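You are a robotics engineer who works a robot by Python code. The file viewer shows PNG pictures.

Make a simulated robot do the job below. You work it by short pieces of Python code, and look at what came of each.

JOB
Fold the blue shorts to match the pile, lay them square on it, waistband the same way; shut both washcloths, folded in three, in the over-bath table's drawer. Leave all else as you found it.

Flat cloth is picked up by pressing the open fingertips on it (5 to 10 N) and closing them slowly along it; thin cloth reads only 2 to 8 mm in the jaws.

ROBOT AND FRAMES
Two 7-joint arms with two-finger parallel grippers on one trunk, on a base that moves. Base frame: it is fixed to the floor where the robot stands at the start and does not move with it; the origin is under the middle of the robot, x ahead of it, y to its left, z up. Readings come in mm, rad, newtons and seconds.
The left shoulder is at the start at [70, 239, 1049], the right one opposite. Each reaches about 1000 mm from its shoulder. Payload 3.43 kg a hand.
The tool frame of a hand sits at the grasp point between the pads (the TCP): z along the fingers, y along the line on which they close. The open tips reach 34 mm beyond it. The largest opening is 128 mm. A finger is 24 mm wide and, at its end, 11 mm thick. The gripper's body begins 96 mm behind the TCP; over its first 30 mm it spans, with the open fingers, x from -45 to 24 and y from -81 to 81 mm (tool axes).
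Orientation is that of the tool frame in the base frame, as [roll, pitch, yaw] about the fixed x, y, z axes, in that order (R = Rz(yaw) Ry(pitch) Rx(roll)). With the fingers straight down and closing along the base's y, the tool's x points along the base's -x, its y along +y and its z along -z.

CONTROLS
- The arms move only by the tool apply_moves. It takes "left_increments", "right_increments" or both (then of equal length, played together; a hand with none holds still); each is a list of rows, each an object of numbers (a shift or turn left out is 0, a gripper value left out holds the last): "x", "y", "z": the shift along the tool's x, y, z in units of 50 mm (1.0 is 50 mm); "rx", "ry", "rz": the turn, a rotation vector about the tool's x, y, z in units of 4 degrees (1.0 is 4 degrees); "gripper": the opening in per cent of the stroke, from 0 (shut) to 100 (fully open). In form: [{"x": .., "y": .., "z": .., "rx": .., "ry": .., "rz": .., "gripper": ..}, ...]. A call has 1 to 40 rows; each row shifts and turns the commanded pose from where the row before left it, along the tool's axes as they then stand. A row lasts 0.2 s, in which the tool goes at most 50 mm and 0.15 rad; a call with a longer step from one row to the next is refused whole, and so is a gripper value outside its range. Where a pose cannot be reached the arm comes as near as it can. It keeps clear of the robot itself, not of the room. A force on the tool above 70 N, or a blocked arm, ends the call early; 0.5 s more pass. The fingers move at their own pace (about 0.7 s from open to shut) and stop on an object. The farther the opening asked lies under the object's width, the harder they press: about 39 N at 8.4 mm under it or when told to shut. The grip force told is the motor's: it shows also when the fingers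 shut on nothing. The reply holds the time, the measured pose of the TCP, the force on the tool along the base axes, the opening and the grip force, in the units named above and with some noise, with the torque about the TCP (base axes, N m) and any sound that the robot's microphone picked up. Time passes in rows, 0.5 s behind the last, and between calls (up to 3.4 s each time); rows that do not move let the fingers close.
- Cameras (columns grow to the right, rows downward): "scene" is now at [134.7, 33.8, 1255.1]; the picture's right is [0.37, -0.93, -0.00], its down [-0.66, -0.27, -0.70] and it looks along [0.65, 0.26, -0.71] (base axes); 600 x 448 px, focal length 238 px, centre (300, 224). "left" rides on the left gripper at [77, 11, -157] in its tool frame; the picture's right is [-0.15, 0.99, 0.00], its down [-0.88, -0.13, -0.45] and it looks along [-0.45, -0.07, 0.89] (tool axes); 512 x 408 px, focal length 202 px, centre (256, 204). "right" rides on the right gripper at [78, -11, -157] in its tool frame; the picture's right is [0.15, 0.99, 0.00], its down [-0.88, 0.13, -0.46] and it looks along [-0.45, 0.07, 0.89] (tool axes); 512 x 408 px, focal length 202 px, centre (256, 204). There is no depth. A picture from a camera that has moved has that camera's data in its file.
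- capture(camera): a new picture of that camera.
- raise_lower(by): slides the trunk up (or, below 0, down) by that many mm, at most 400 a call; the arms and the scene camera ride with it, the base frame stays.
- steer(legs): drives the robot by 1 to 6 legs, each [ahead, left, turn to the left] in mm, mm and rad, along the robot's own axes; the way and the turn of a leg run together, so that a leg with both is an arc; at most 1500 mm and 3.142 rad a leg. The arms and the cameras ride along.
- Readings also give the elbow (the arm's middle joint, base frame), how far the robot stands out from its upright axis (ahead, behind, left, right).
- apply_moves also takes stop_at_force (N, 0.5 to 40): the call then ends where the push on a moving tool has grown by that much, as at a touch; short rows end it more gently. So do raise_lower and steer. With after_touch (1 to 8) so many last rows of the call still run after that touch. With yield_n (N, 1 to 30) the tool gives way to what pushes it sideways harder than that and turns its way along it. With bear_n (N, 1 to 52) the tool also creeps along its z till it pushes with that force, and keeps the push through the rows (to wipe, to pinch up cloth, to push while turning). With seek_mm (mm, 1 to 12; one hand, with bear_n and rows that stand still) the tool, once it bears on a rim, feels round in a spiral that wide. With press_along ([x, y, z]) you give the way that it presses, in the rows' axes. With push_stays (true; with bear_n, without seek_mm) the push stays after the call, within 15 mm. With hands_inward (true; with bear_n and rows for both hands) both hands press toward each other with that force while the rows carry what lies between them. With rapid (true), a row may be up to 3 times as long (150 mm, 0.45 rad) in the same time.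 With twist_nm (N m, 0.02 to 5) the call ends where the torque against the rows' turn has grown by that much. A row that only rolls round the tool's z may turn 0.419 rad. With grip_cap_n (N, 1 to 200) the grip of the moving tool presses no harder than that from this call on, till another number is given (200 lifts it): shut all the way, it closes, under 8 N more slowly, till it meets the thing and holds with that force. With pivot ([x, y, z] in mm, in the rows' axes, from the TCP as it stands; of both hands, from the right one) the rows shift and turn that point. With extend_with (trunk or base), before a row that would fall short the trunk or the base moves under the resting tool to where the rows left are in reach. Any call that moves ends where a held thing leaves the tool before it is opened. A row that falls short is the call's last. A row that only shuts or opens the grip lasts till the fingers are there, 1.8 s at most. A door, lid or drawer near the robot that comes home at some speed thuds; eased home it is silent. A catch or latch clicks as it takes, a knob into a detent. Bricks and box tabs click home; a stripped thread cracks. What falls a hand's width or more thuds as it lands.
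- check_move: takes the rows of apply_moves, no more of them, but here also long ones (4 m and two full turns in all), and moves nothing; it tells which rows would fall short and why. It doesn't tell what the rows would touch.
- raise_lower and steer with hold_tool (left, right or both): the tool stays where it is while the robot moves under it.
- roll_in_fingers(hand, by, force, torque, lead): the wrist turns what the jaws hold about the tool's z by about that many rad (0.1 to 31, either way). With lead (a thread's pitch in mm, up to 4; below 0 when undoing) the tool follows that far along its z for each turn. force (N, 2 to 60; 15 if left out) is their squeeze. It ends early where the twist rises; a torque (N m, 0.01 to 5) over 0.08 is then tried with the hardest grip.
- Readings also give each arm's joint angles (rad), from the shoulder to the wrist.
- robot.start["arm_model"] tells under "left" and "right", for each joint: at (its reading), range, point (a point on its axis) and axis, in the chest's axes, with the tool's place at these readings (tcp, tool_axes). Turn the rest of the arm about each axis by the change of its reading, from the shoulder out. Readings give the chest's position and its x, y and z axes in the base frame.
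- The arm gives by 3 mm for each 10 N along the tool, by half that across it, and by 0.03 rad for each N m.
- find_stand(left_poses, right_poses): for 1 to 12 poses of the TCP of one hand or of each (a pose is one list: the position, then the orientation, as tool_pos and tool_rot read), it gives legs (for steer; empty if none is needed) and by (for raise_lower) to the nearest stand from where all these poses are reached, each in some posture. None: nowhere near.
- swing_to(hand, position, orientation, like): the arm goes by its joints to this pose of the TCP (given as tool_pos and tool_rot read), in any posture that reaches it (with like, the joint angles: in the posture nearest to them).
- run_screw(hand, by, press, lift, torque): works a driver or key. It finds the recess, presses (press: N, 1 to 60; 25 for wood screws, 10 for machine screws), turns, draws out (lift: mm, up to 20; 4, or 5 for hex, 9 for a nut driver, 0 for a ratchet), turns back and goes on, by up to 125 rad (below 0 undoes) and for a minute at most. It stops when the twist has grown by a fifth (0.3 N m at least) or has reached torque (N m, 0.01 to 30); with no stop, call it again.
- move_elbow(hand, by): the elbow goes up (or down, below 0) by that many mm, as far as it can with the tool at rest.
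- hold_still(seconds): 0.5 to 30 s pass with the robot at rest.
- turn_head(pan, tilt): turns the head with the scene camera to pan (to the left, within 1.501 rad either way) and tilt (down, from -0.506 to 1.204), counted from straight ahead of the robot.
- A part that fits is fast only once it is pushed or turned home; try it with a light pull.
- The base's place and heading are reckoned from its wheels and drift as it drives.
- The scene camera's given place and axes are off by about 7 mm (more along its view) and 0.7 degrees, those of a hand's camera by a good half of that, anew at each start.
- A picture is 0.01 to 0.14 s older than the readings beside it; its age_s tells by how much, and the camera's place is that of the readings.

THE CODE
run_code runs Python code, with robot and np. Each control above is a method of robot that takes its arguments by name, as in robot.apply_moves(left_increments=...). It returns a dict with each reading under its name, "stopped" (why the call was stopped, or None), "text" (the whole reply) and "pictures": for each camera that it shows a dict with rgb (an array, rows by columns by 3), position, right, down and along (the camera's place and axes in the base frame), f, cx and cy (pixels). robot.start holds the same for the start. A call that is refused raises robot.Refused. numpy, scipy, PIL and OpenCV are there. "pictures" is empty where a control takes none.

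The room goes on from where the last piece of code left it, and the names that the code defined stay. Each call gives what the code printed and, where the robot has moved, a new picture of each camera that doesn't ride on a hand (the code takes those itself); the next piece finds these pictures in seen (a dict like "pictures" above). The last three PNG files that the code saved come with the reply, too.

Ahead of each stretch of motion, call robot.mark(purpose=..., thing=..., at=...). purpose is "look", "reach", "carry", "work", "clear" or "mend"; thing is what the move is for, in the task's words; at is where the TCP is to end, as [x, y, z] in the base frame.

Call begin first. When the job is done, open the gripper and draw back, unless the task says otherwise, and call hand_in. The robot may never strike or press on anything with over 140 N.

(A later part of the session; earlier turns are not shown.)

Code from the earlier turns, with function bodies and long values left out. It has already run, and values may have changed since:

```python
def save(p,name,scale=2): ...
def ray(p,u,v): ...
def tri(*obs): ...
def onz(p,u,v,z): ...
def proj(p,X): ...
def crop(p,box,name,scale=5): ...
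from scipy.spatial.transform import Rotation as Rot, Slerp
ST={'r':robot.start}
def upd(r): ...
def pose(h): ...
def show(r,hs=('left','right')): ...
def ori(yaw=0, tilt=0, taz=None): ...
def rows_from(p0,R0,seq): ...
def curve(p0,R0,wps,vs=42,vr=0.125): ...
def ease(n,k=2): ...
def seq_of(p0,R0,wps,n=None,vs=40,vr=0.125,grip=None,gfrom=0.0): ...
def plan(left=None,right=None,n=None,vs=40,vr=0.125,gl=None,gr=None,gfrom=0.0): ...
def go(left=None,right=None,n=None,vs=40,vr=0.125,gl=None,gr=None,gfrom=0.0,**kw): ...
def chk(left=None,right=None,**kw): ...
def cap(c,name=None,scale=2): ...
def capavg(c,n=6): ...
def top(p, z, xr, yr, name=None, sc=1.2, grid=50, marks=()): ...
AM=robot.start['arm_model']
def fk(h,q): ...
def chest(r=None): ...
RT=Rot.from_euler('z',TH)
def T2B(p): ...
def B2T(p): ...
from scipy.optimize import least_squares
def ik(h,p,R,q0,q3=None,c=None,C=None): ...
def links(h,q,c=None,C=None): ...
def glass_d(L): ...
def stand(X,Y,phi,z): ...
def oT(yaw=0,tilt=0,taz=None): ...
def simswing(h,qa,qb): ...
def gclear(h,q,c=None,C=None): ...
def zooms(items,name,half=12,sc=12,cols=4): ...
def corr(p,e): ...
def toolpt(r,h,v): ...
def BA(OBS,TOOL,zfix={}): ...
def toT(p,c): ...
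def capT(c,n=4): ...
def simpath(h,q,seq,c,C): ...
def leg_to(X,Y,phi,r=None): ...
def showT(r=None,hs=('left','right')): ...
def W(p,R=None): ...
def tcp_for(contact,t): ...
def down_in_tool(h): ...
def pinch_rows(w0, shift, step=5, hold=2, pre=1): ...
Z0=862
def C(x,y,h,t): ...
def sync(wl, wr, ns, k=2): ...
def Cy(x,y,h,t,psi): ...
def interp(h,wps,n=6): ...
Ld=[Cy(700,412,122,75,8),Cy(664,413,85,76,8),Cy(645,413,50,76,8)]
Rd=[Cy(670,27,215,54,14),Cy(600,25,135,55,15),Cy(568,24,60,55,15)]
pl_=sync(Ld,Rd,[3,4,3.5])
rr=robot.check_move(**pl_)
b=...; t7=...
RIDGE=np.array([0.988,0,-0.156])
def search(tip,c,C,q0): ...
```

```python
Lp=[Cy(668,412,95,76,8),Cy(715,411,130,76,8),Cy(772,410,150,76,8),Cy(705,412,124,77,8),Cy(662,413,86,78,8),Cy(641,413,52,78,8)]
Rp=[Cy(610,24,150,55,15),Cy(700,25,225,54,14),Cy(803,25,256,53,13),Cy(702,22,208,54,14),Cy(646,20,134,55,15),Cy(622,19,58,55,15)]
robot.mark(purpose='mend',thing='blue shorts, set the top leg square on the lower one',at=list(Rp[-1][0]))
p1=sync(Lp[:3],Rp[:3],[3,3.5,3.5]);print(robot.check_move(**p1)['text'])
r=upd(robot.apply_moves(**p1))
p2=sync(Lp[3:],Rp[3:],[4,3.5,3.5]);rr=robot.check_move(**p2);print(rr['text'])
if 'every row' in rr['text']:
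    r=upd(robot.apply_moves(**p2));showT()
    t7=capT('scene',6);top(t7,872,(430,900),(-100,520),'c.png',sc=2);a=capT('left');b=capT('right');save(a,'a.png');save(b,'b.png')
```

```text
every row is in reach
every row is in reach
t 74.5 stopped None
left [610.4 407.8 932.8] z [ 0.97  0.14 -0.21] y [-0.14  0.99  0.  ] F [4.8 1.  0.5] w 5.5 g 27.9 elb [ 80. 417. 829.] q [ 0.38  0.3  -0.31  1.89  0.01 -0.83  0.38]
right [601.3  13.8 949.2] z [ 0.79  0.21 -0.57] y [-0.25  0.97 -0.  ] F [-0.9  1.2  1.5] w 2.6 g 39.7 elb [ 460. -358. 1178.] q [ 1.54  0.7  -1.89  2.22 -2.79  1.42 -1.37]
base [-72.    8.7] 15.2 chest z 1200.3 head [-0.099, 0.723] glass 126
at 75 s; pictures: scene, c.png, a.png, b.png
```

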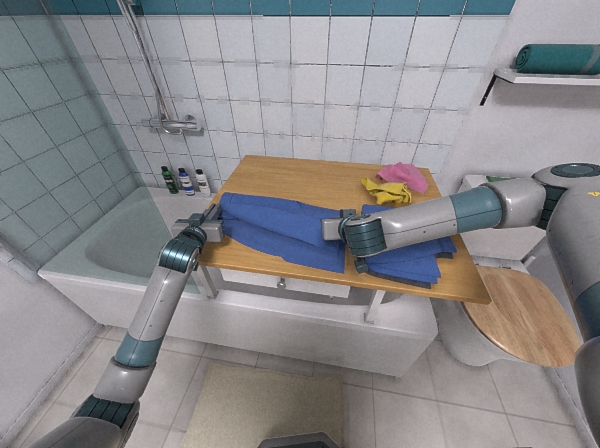

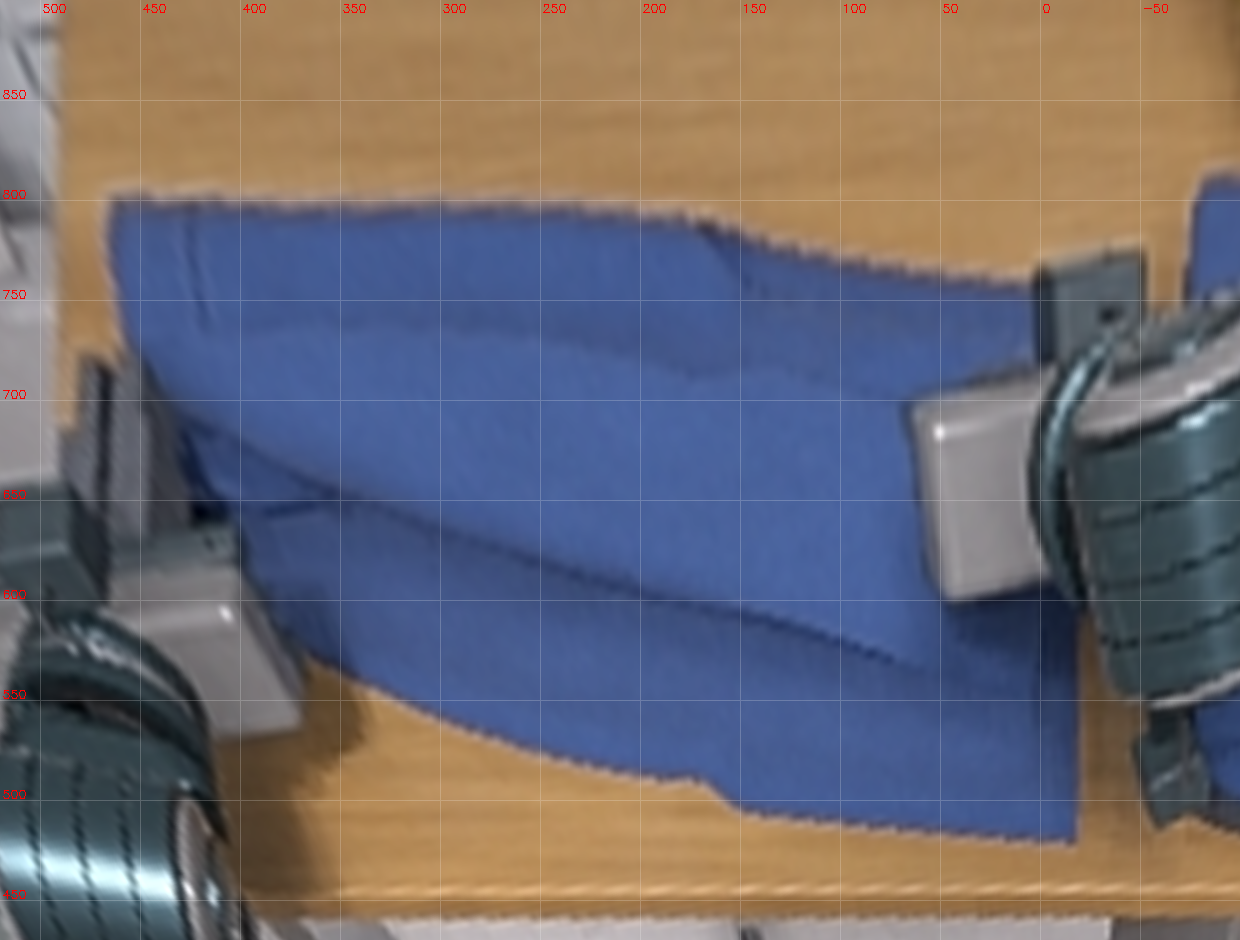

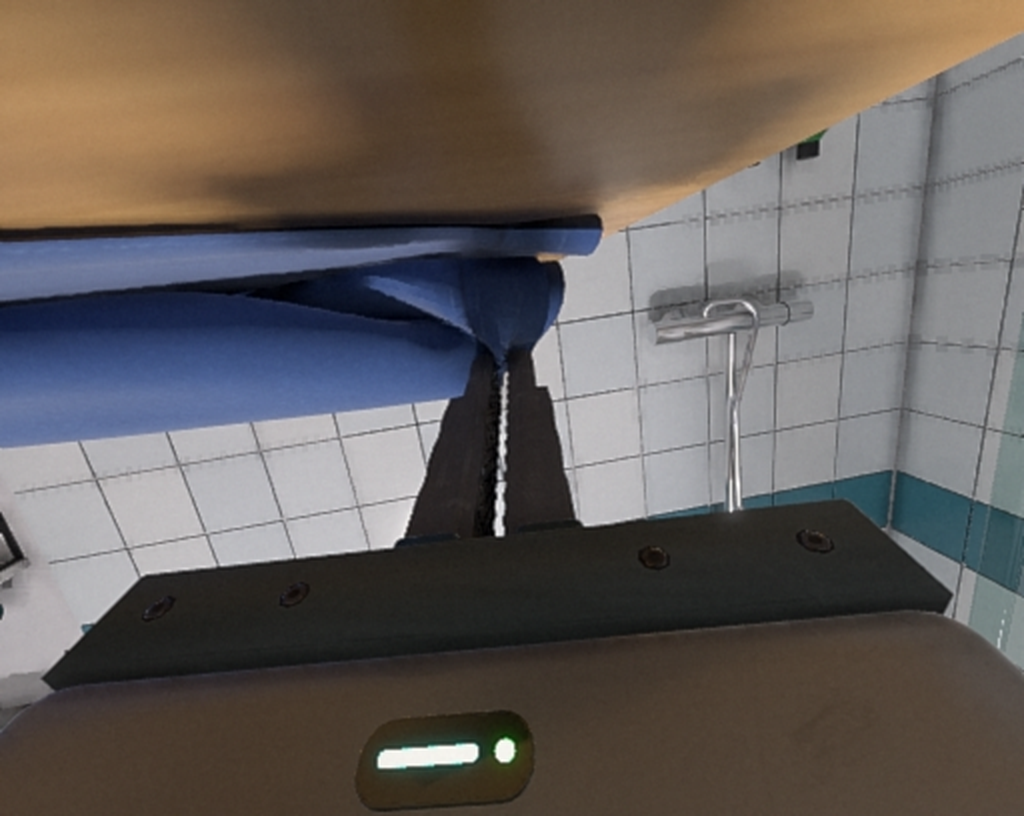

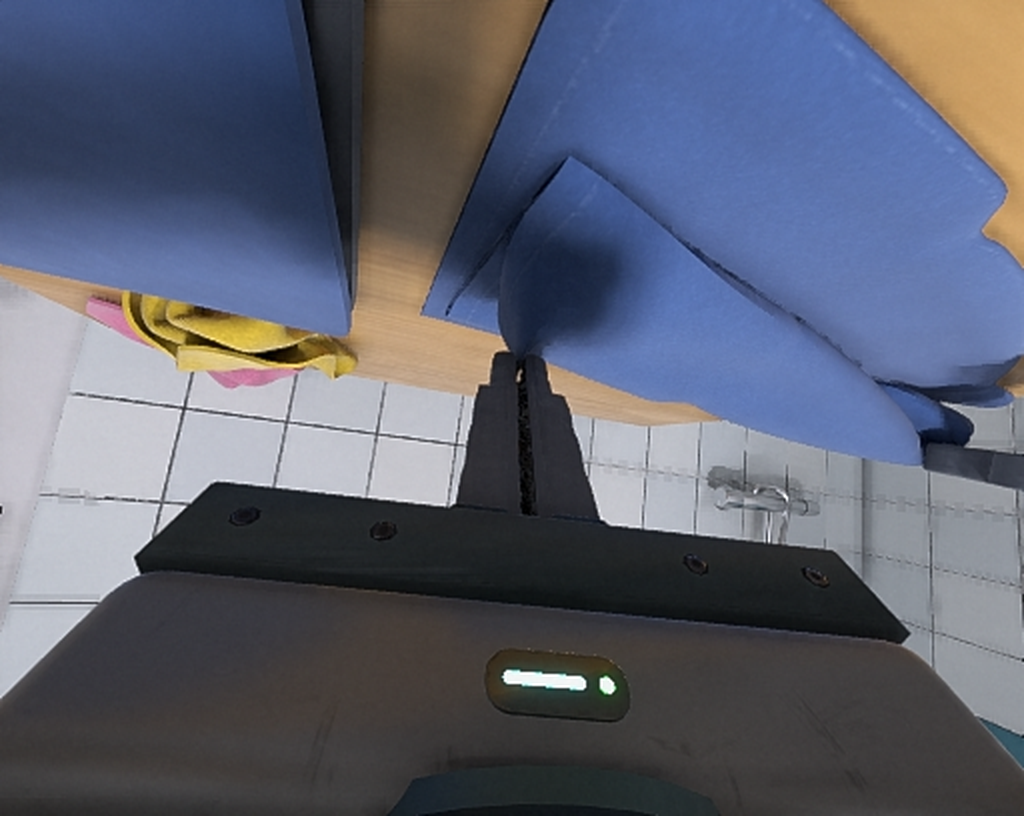

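```python
print('top inner corner',onz(b,223.5,156,868),'bottom',onz(b,210,157.5,865))
robot.mark(purpose='clear',thing='blue shorts, waistband corner',at=list(Cy(600,380,130,60,0)[0]))
mv=plan(left=[Cy(612,410,62,76,7),Cy(600,380,130,60,0)],vs=25)
mv['left_increments']=[{'gripper':20},{}]+mv['left_increments']
r=upd(robot.apply_moves(**mv));showT()
t7=capT('scene',6);top(t7,872,(430,900),(-100,520),'c.png',sc=2);a=capT('left');b=capT('right');save(a,'a.png');save(b,'b.png')
```

```text
top inner corner [736.9  -3.5 868. ] bottom [766.6 -20.9 865. ]
t 77.8 stopped None
left [ 577.2  380.7 1018.7] z [ 0.87 -0.   -0.5 ] y [-0.  1. -0.] F [3.6 1.5 0. ] w 25.4 g 0.1 elb [150. 478. 900.] q [ 0.64  0.4  -0.36  2.07  0.4  -1.45  0.34]
right [601.4  13.8 949.6] z [ 0.79  0.21 -0.57] y [-0.25  0.97 -0.  ] F [-1.4  0.4  1.6] w 2.6 g 39.0 elb [ 460. -358. 1178.] q [ 1.54  0.7  -1.89  2.22 -2.79  1.42 -1.37]
base [-72.    8.7] 15.2 chest z 1200.3 head [-0.099, 0.723] glass 143
at 78 s; pictures: scene, c.png, a.png, b.png
```

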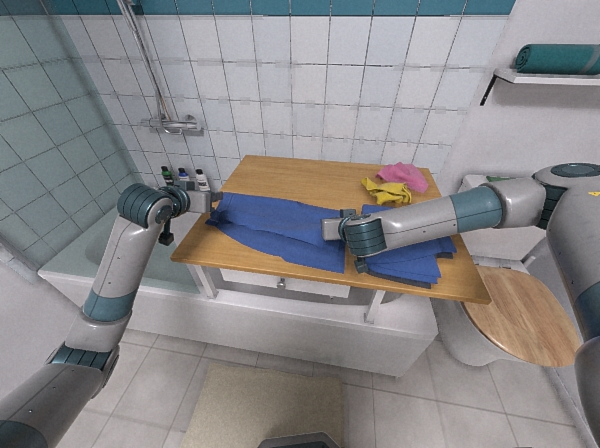

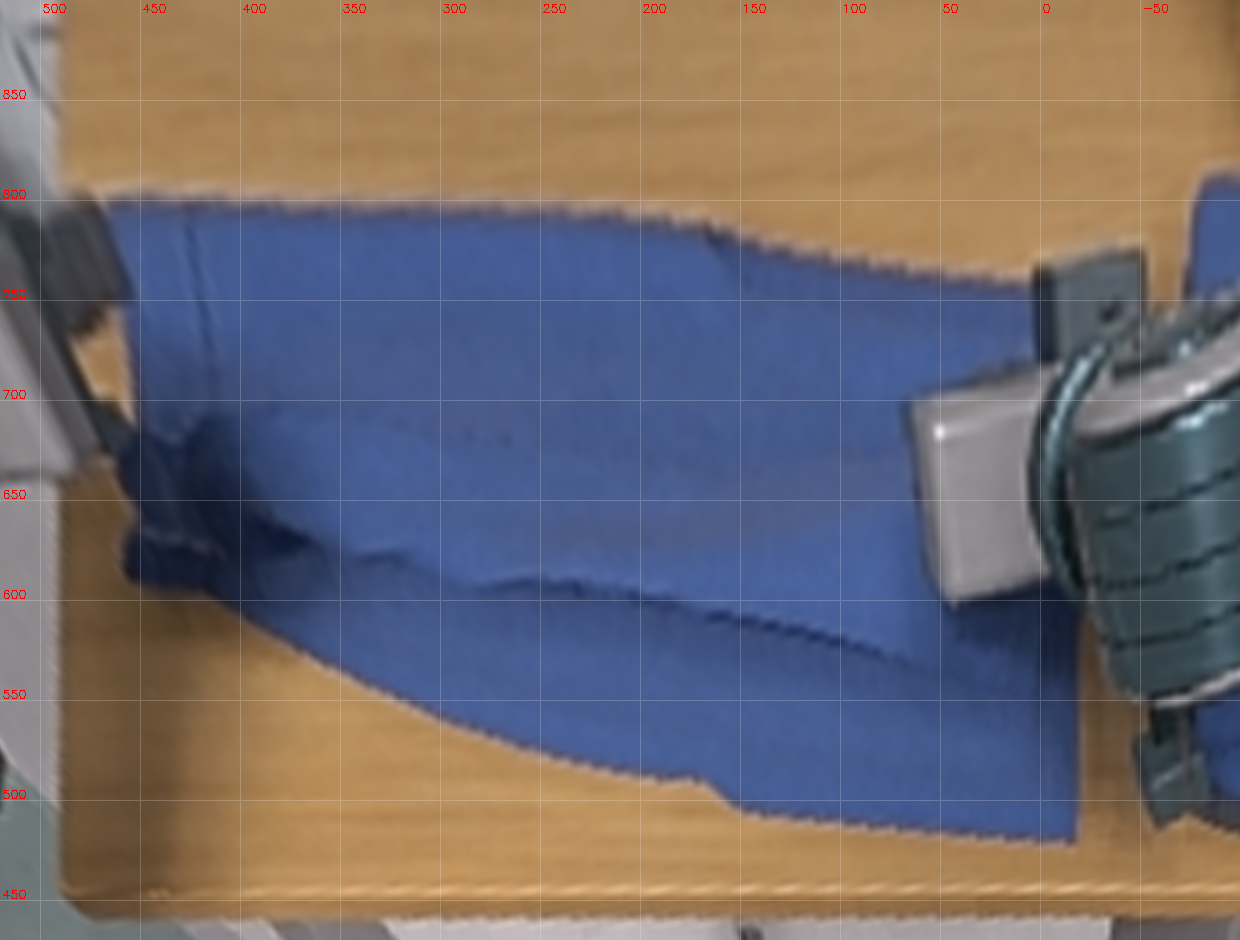

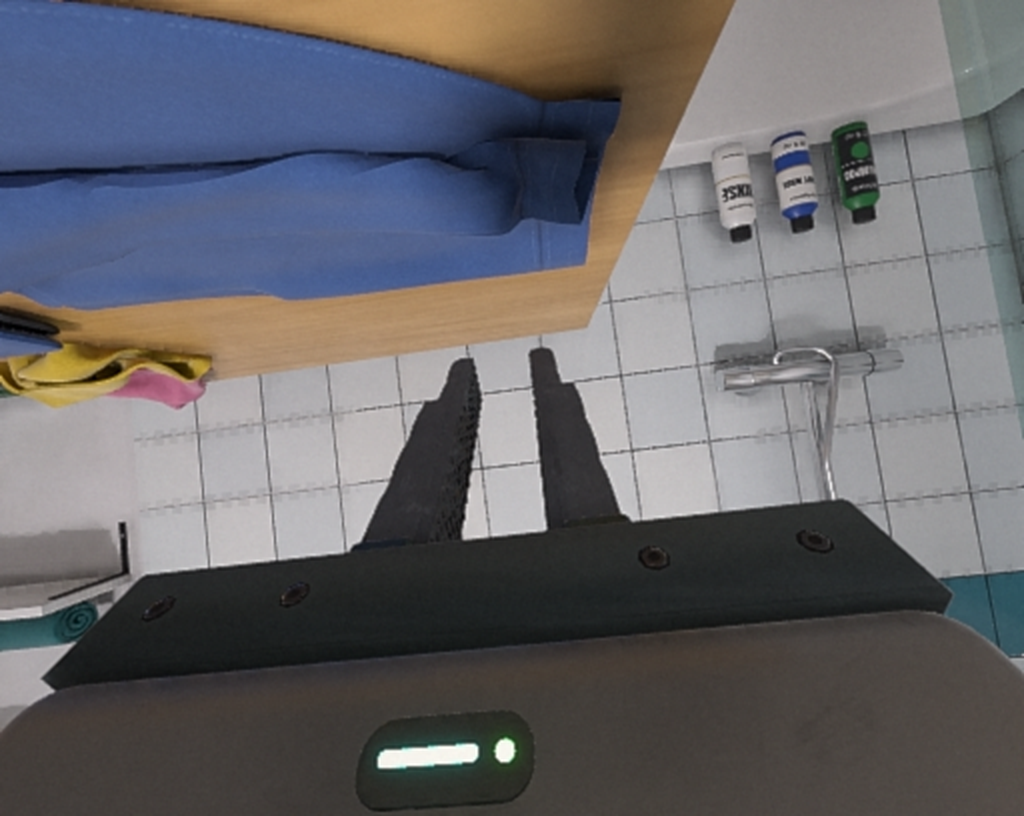

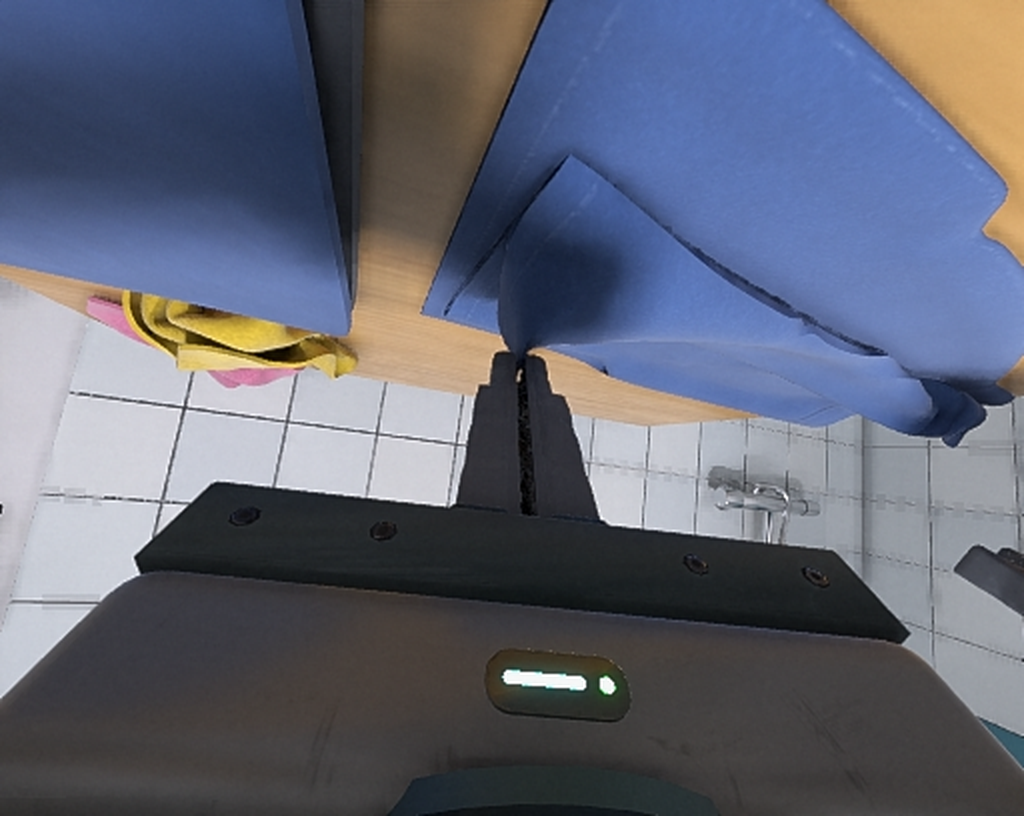

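```python
robot.mark(purpose='reach',thing='blue shorts, hold the top leg down',at=list(Cy(712,80,5,30,-25)[0]))
L_=[Cy(680,200,120,42,-15),Cy(712,82,55,30,-25),Cy(712,80,14,30,-25)]
rr=chk(left=L_)
o=simpath('left',np.array(ST['r']['left_joint angles']),interp('left',L_),*chest());print(o[-1][0].round(2),B2T(links('left',o[-1][0])[1]))
if 'every row' in rr['text']:
    r=go(left=L_,gl=50/1.28,vs=36)
    r=upd(robot.apply_moves(left_increments=[{}]*5,bear_n=6,press_along=down_in_tool('left'),push_stays=True));showT()
    R_=[Cy(560,19,62,53,8),Cy(515,18,45,51,3),Cy(492,18,24,50,0)]
    chk(right=R_,vs=20)
    a=capT('left');b=capT('right');save(a,'a.png');save(b,'b.png')
```

```text
every row is in reach
[ 1.02 -0.13 -0.72  1.15  0.55 -1.48  0.09] [ 316.3  278.4 1001.1]
t 83.0 stopped None
left [706.9  83.1 900.9] z [ 0.45 -0.21 -0.87] y [0.42 0.91 0.  ] F [1.2 1.  1.6] w 50.4 g 0.0 elb [312. 279. 995.] q [ 1.   -0.13 -0.72  1.16  0.53 -1.47  0.09]
right [601.5  13.1 949.5] z [ 0.79  0.21 -0.57] y [-0.25  0.97 -0.  ] F [-1.4  0.8  1.1] w 2.6 g 38.9 elb [ 460. -358. 1178.] q [ 1.54  0.7  -1.89  2.23 -2.79  1.43 -1.37]
base [-72.    8.7] 15.2 chest z 1200.3 head [-0.099, 0.723] glass 315
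every row is in reach
at 83 s; pictures: scene, a.png, b.png
```

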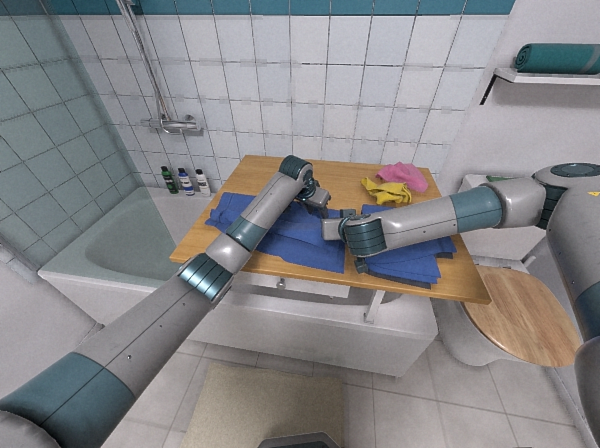

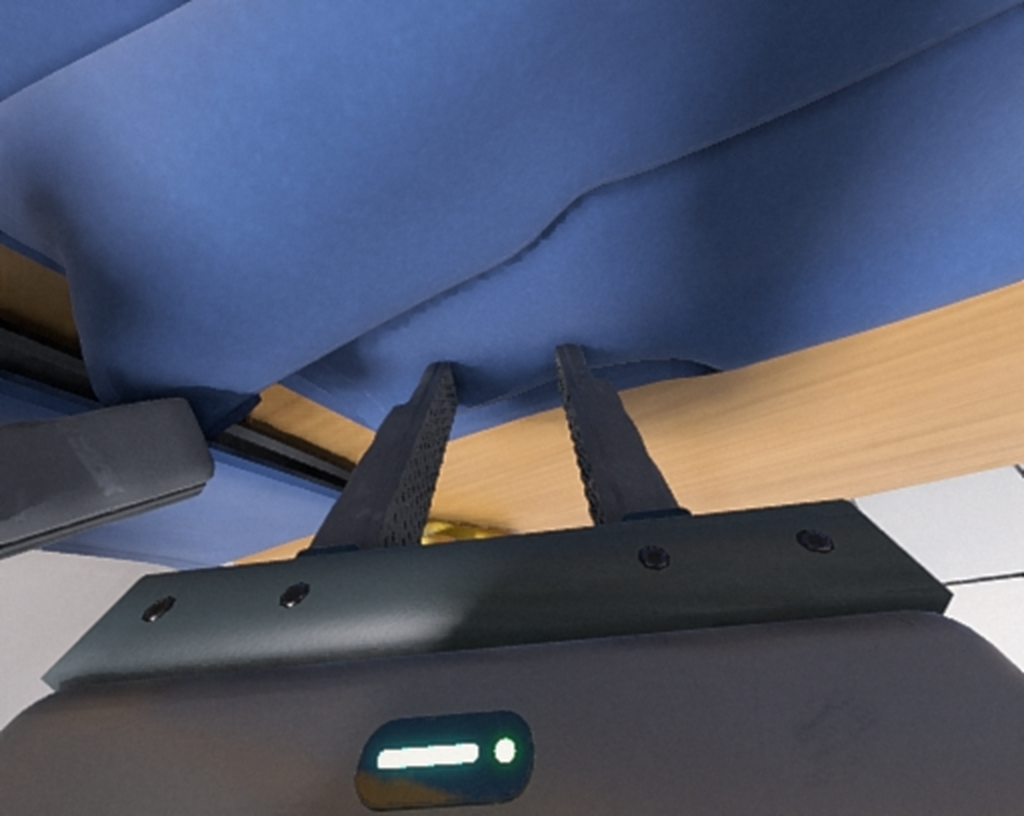

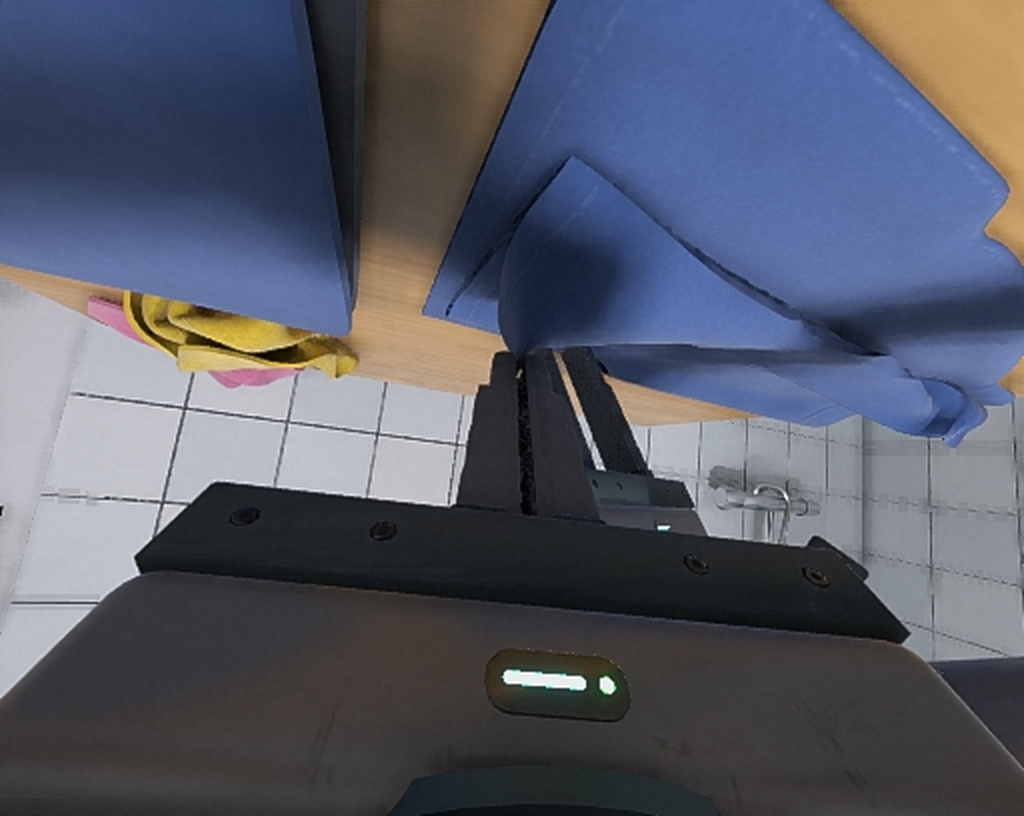

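```python
robot.mark(purpose='work',thing='blue shorts, pull the hem corner flat',at=list(R_[-1][0]))
r=go(right=R_,vs=16);showT()
t7=capT('scene',6);crop(t7,(170,160,420,310),'c.png',5);a=capT('left');b=capT('right');save(a,'a.png');save(b,'b.png')
```

```text
t 85.7 stopped None
left [706.6  83.1 899.6] z [ 0.46 -0.21 -0.86] y [ 0.42  0.91 -0.  ] F [1.  0.6 5.4] w 50.4 g 0.0 elb [311. 279. 994.] q [ 1.   -0.13 -0.72  1.16  0.53 -1.46  0.09]
right [473.9  18.8 917. ] z [ 0.77 -0.   -0.64] y [ 0.  1. -0.] F [ 2.2  1.1 -0.3] w 2.6 g 38.6 elb [ 488. -225. 1191.] q [ 1.58  0.38 -2.07  2.41 -2.55  1.88 -0.78]
base [-72.    8.7] 15.2 chest z 1200.5 head [-0.099, 0.723] glass 315
at 86 s; pictures: scene, c.png, a.png, b.png
```

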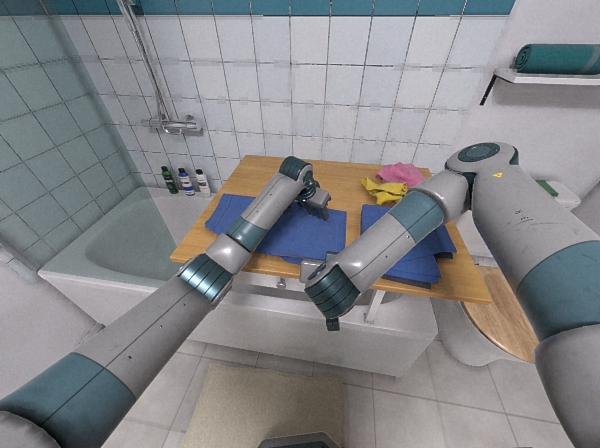

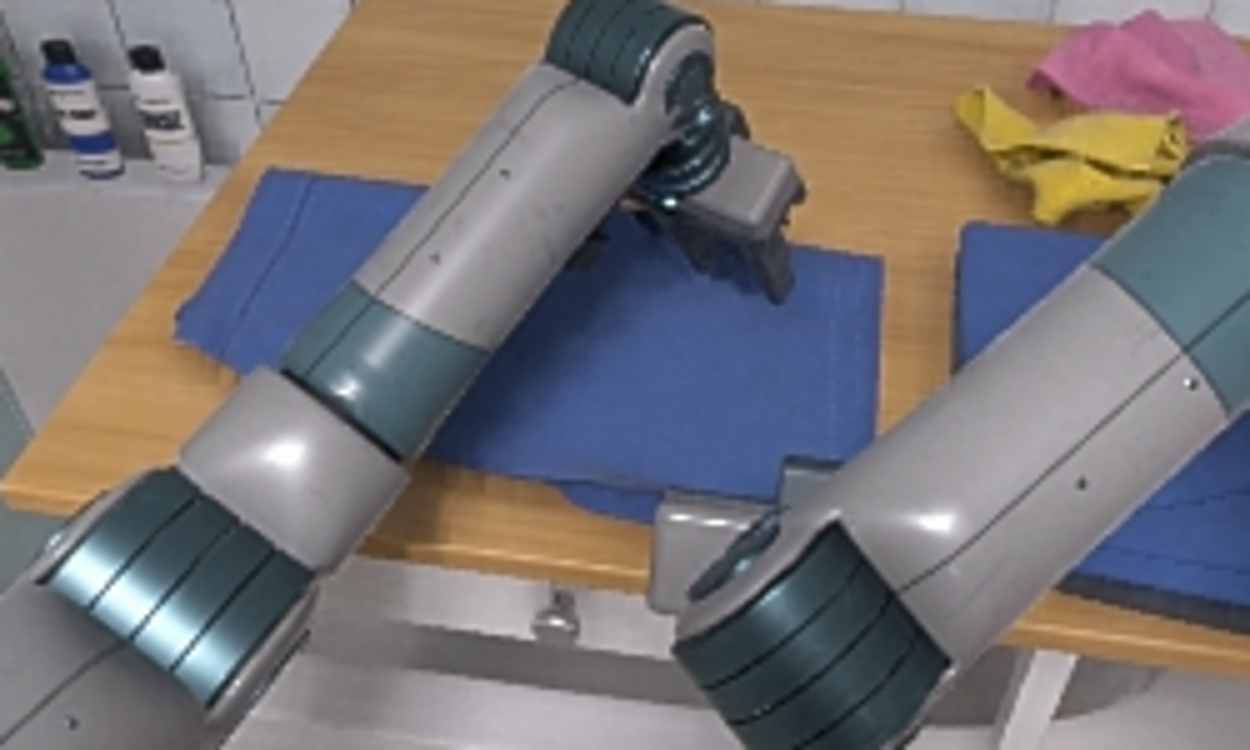

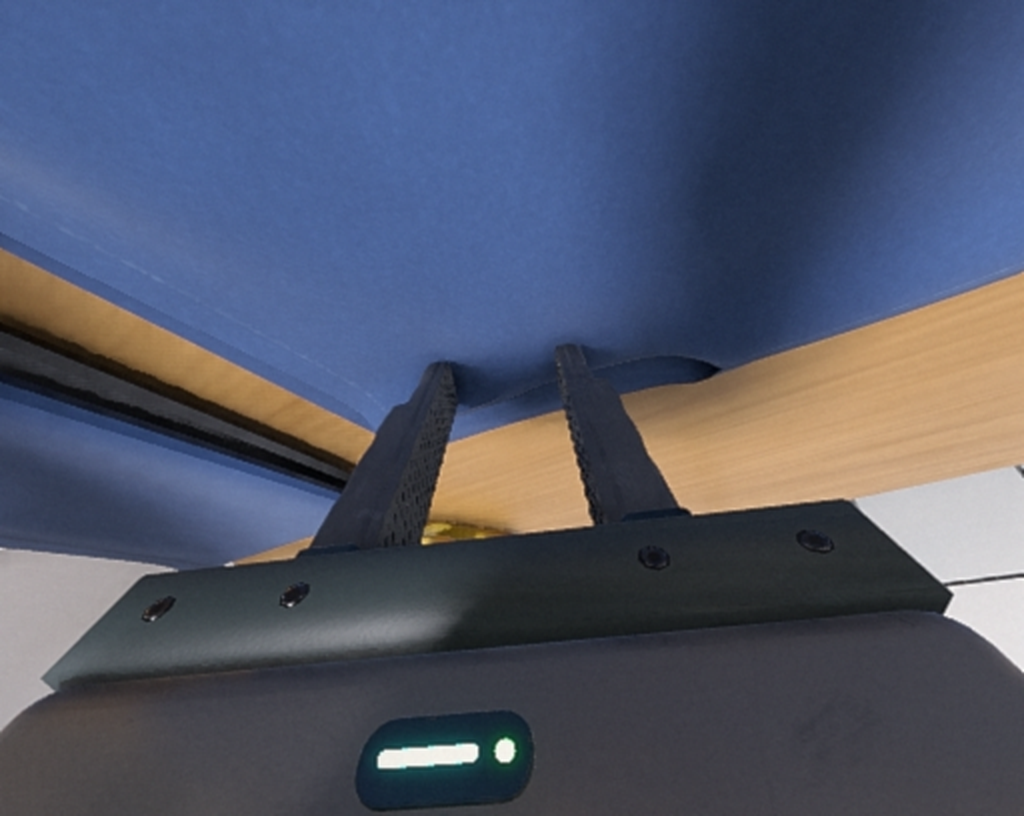

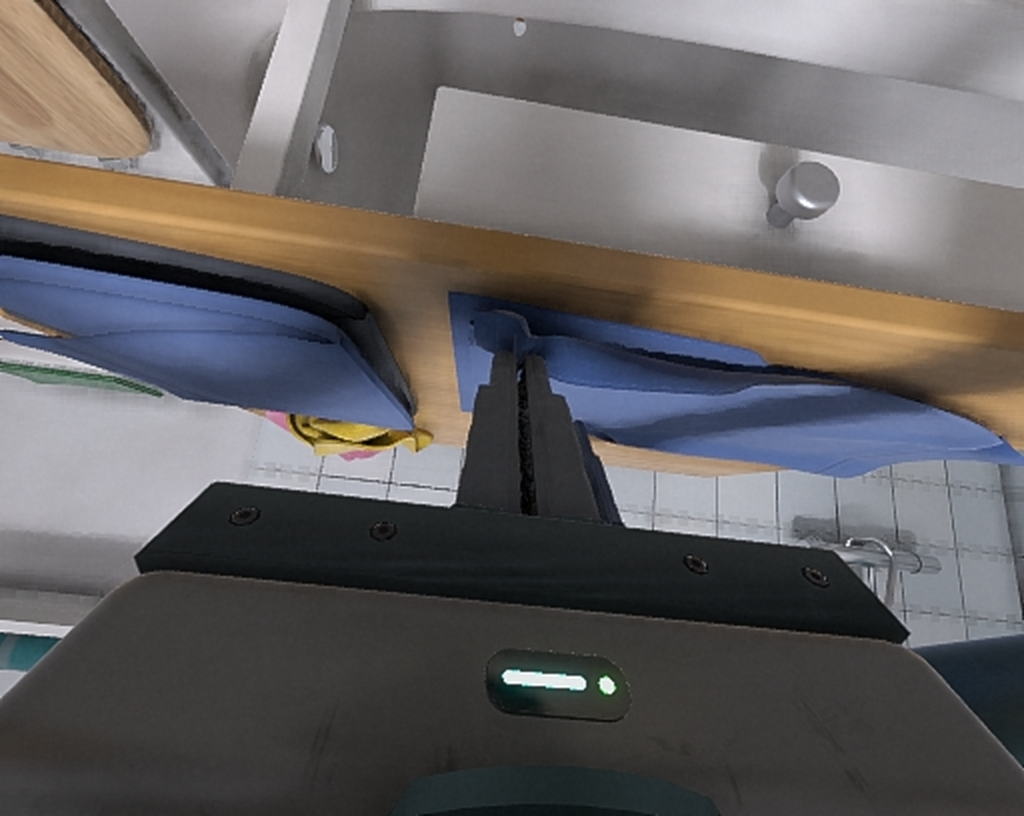

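```python
robot.mark(purpose='clear',thing='blue shorts',at=list(Cy(520,-170,200,10,0)[0]))
R_=[Cy(478,18,40,50,0),Cy(490,-30,120,35,0),Cy(520,-190,200,10,0)]
mv=plan(right=R_,vs=36);mv['right_increments']=[{'gripper':18},{}]+mv['right_increments']
rr=robot.check_move(**mv);print(rr['text'])
L_=[Cy(705,85,60,30,-25),Cy(680,250,130,30,-12),Cy(660,400,140,30,0)]
if 'every row' in rr['text']:
    n=len(mv['right_increments']);k=4
    mv['left_increments']=[{} for _ in range(k)]+plan(left=L_,n=max(n-k,13))['left_increments']
    mv['right_increments']+=[{} for _ in range(len(mv['left_increments'])-n)]
    rr=robot.check_move(**mv);print(rr['text'])
    if 'every row' in rr['text']:
        r=upd(robot.apply_moves(**mv));showT()
        t7=capT('scene',6);top(t7,868,(430,900),(-400,520),'c.png',sc=1.4);a=capT('left');save(a,'a.png')
```

```text
every row is in reach
every row is in reach
t 91.1 stopped None
left [ 653.4  399.6 1035.6] z [ 0.5   0.01 -0.87] y [-0.  1.  0.] F [ 1.4  0.7 -0.4] w 50.4 g 0.1 elb [ 277.  456. 1028.] q [ 1.08  0.27 -0.45  1.47  0.6  -1.83  0.23]
right [ 527.1 -189.6 1096.9] z [ 0.18  0.   -0.98] y [-0.  1.  0.] F [0.1 0.2 0.2] w 22.6 g 0.0 elb [ 348. -502. 1312.] q [ 2.12  1.08 -1.88  2.11 -1.43  1.54 -1.88]
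base [-72.    8.7] 15.2 chest z 1198.8 head [-0.099, 0.723] glass 121
at 91 s; pictures: scene, c.png, a.png
```

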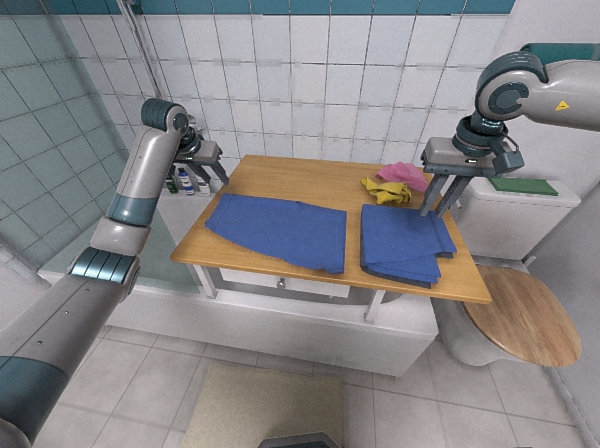

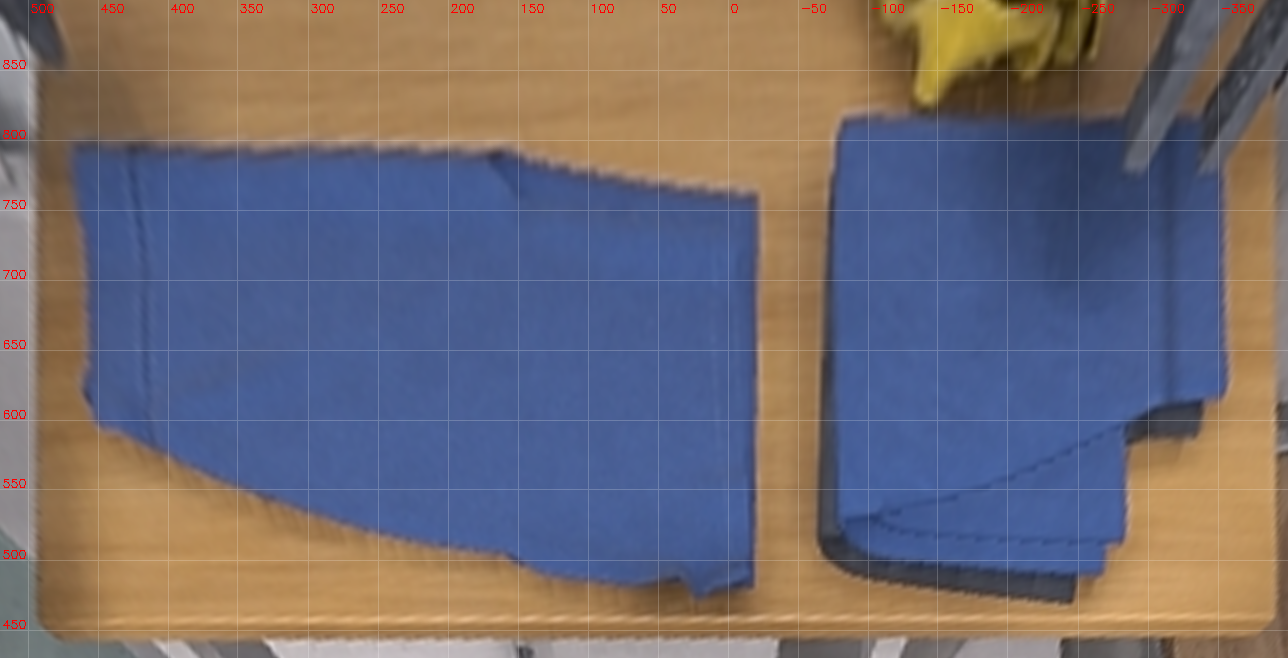

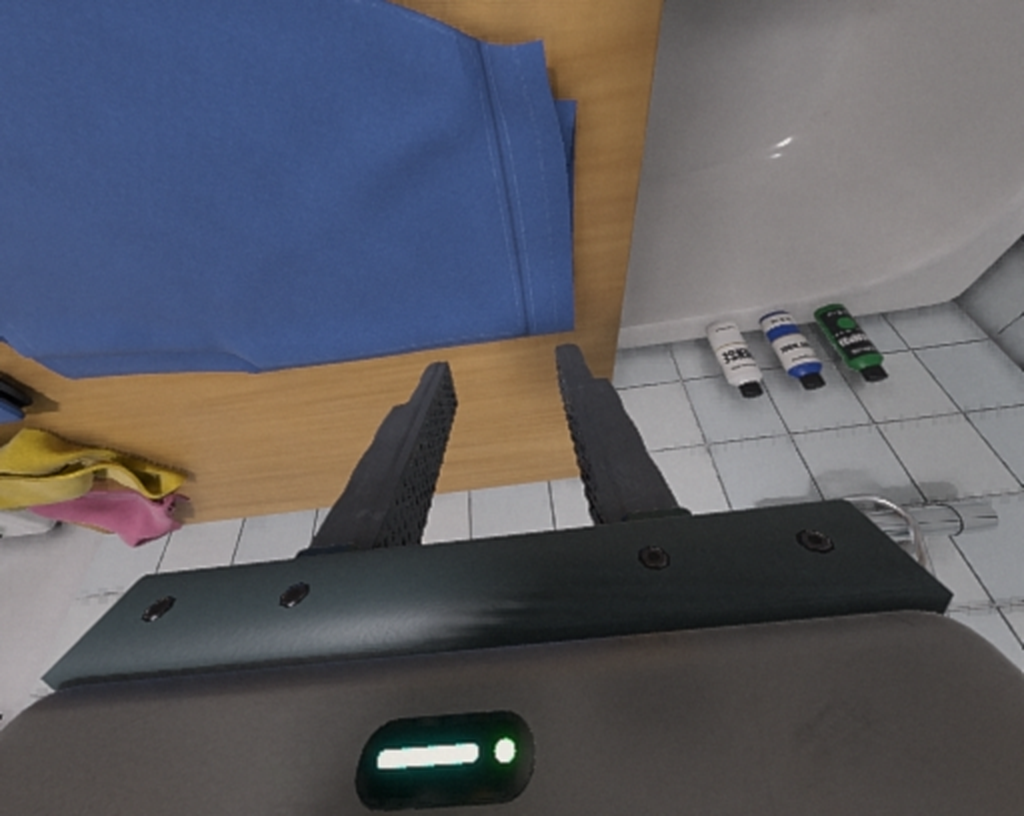

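```python
b=capT('right',6);a=capT('left',6)
save(b,'b.png');top(a,866,(560,830),(340,520),'a.png',sc=3.5,grid=20)
print(onz(a,288,50,863),onz(a,271.5,20.5,868),tri((a,286.5,165),(t7,224.3,193.5)))
crop(t7,(290,235,370,285),'c.png',12)
```

```text
[612.4 459.1 863. ] [582.4 441.3 868. ] (array([781.4, 455.4, 879.6]), [1.1, 1.1])
at 91 s; pictures: b.png, a.png, c.png
```

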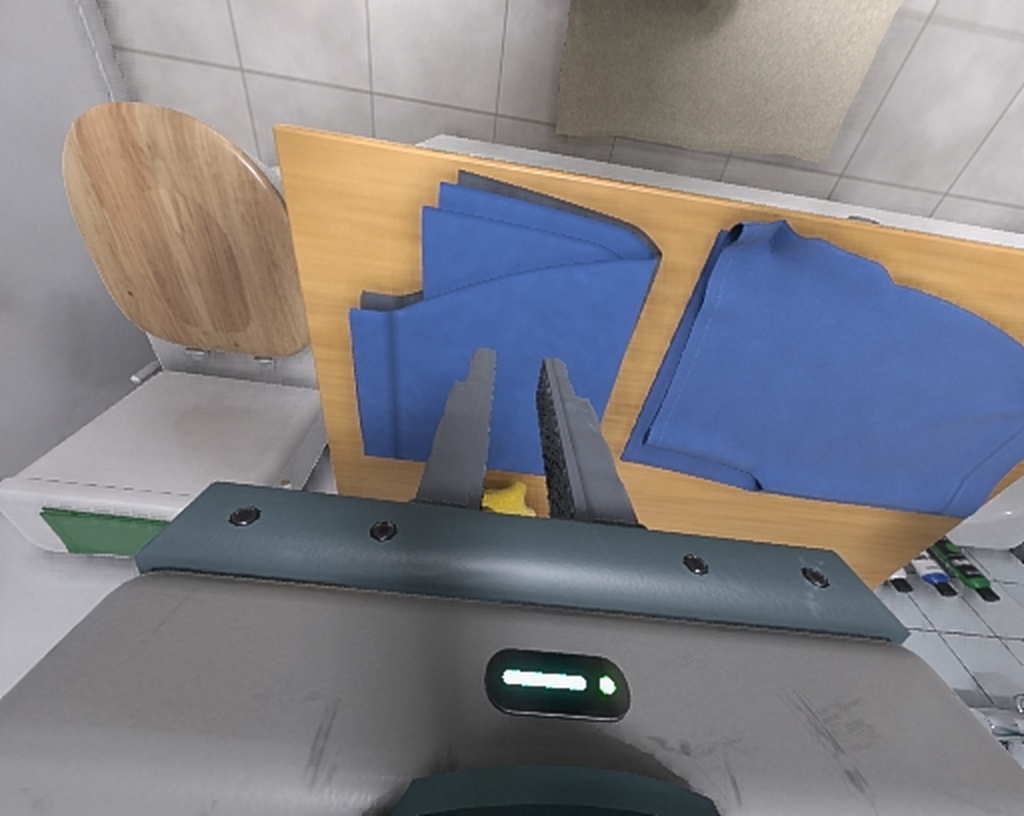

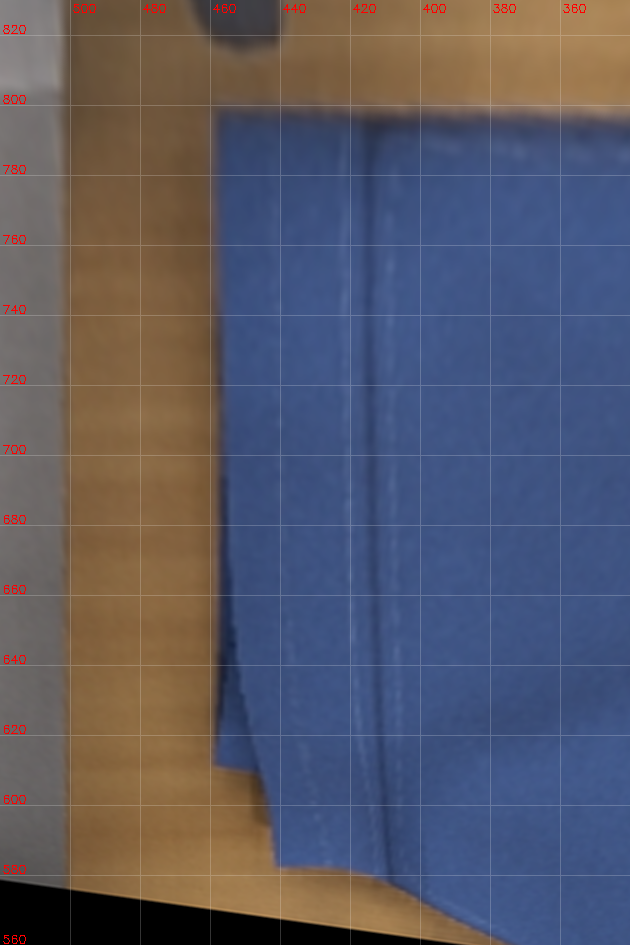

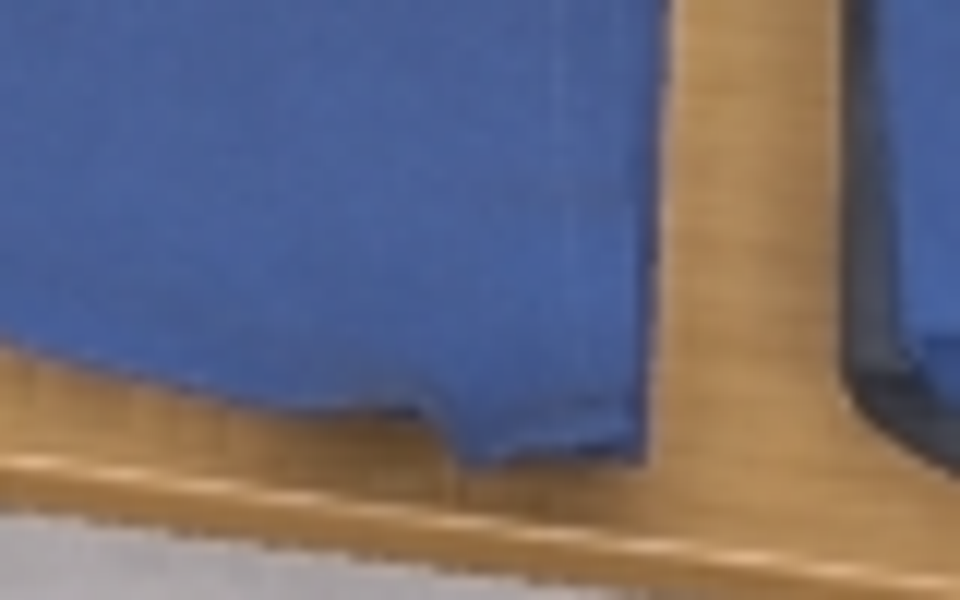

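```python
def rel_to_now(p,R,st,dz=0):
    # a pose wanted at stand st (after the trunk rose by dz), as the pose to take at the present stand
    x,y,h=ST['r']['robot x, y, heading'];c,C_=stand(st[0],st[1],st[2],0)
    Rz=Rot.from_euler('z',h)*Rot.from_matrix(C_).inv()
    return Rz.apply(np.array(p)-c)+[x,y,-dz],Rz*R
def tipP(x,y,h,R):
    # fingertips' middle at height h over the table
    return (T2B(np.array([x,y,Z0+h])-R.apply([0,0,34])),RT*R)
SB=(110,60,22)
wl=rel_to_now(*tipP(440,400,170,ori(0,15)),SB,100);wr=rel_to_now(*tipP(690,425,165,ori(0,0)),SB,100)
print(B2T(wl[0]),B2T(wr[0]))
p0,R0=pose('left');wlm=((p0+wl[0]*3)/4+[0,0,30],ori(0,20));p0,R0=pose('right');wrm=((p0+wr[0])/2+[0,0,20],RT*ori(-3,5))
mv=sync([wlm,wl],[wrm,wr],[7,7]);print(robot.check_move(**mv)['text'])
ql=np.array(ST['r']['left_joint angles']);qr=np.array(ST['r']['right_joint angles'])
o=simpath('left',ql,interp('left',[wlm,wl]),*chest());print(o[-1][0].round(2),B2T(links('left',o[-1][0])[1]))
o=simpath('right',qr,interp('right',[wrm,wr]),*chest());print(o[-1][0].round(2),B2T(links('right',o[-1][0])[1]))
cB,CB=stand(*SB,1300)
for q,e in simpath('right',o[-1][0],[tipP(690,437,0,ori(0,0)),tipP(690,350,180,ori(0,5,90)),tipP(690,190,250,ori(0,15,90)),tipP(690,30,180,ori(0,25,90)),tipP(690,-50,15,ori(0,35,90))],cB,CB): print(q.round(2),round(e),B2T(links('right',q,cB,CB)[1]))
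```

```text
[287.1 308.5 964.8] [547.  302.8 961. ]
left hand would fall short: row 13, 14, 15, 16 (row 13: joint 4 at its end (1 is at the shoulder); short by 15.0 mm and 0.017 rad; the last pose is in reach with the trunk moved by 100.0 mm; with extend_with the robot looks for a place from which the rows are in reach)
[ 0.61  0.25 -0.25  2.56  1.01 -2.64  0.74] [167.8 422.6 877.4]
[ 1.7  -0.12 -1.84  1.01 -1.31  1.41 -1.67] [ 444.3  -16.  1243.8]
[ 1.43 -0.23 -1.94  0.75 -1.41  1.25 -1.78] 0 [ 590.6  130.2 1234.1]
[ 1.75  0.14 -1.84  1.39 -1.35  1.29 -1.55] 0 [ 664.4   -5.5 1370.1]
[ 1.87  0.63 -1.79  1.89 -1.36  1.2  -1.53] 0 [ 671.8 -216.3 1402. ]
[ 1.75  1.13 -1.84  2.14 -1.47  1.01 -1.79] 0 [ 596.3 -406.2 1329.5]
[ 1.39  1.3  -1.96  1.99 -1.42  0.56 -2.3 ] 0 [ 542.8 -461.  1262.7]
at 91 s; pictures: scene
```

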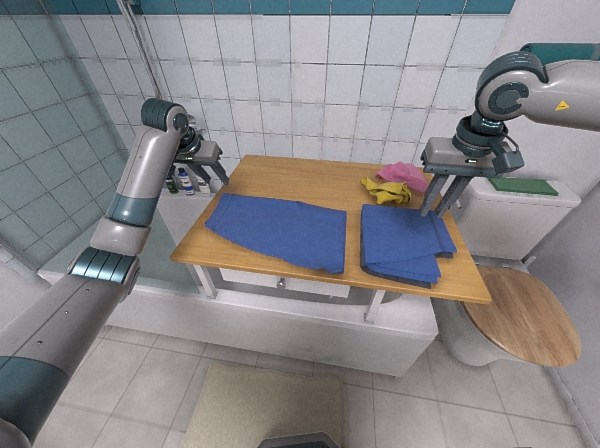

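```python
robot.mark(purpose='reach',thing='blue shorts, waistband',at=list(tipP(690,425,165,ori(0,0))[0]))
r=upd(robot.move_elbow(hand='left',by=190));showT(hs=('left',))
wl=rel_to_now(*tipP(455,385,170,ori(0,5)),SB,100)
p0,R0=pose('left');wlm=((p0+wl[0]*3)/4+[0,0,20],RT*ori(-5,10))
mv=sync([wlm,wl],[wrm,wr],[7.5,7]);rr=robot.check_move(**mv);print(rr['text'])
if 'every row' in rr['text']:
    for row in mv['right_increments']: row['gripper']=64/1.28
    r=upd(robot.apply_moves(**mv));showT()
    r=upd(robot.raise_lower(by=100))
    r=upd(robot.steer(legs=[leg_to(*SB)]));showT()
    t8=capT('scene',6);b=capT('right',6);a=capT('left',6);save(b,'b.png');save(a,'a.png');top(b,866,(560,830),(340,520),'c.png',sc=3.5,grid=20)
```

```text
t 93.3 stopped None
left [ 653.2  399.8 1035.8] z [ 0.5   0.01 -0.87] y [-0.  1.  0.] F [ 0.8  1.3 -0.5] w 50.4 g 0.1 elb [ 237.  564. 1214.] q [ 1.61  0.6  -1.51  1.47  1.28 -1.23  0.65]
base [-72.    8.7] 15.2 chest z 1198.7 head [-0.099, 0.723] glass 106
every row is in reach
t 98.0 stopped None
left [305.5 290.9 964.8] z [ 0.09 -0.01 -1.  ] y [ 0.12  0.99 -0.  ] F [1.1 0.8 0.1] w 50.4 g 0.1 elb [ 177.  613. 1206.] q [ 1.59  0.78 -1.59  2.41  1.49 -1.53  1.24]
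right [545.  302.5 961.1] z [ 0.  0. -1.] y [0.11 0.99 0.  ] F [-0.7  0.4  0.7] w 64.3 g 0.0 elb [ 445.  -21. 1248.] q [ 1.7  -0.1  -1.83  1.05 -1.32  1.4  -1.65]
base [-72.    8.7] 15.2 chest z 1199.7 head [-0.099, 0.723] glass 302
t 102.6 stopped None
left [ 450.   385.1 1065.5] z [ 0.09 -0.   -1.  ] y [-0.  1. -0.] F [ 0.9  1.2 -0.5] w 50.4 g 0.0 elb [ 285.  690. 1310.] q [ 1.61  0.78 -1.6   2.41  1.5  -1.52  1.24]
right [ 686.2  424.7 1061.4] z [ 0.  0. -1.] y [-0.01  1.    0.  ] F [-0.5 -0.6  0. ] w 64.3 g 0.1 elb [ 626.   91. 1351.] q [ 1.72 -0.1  -1.85  1.05 -1.3   1.39 -1.65]
base [108.8  58.8] 21.9 chest z 1298.3 head [-0.099, 0.723] glass 148
at 103 s; pictures: scene, b.png, a.png, c.png
```

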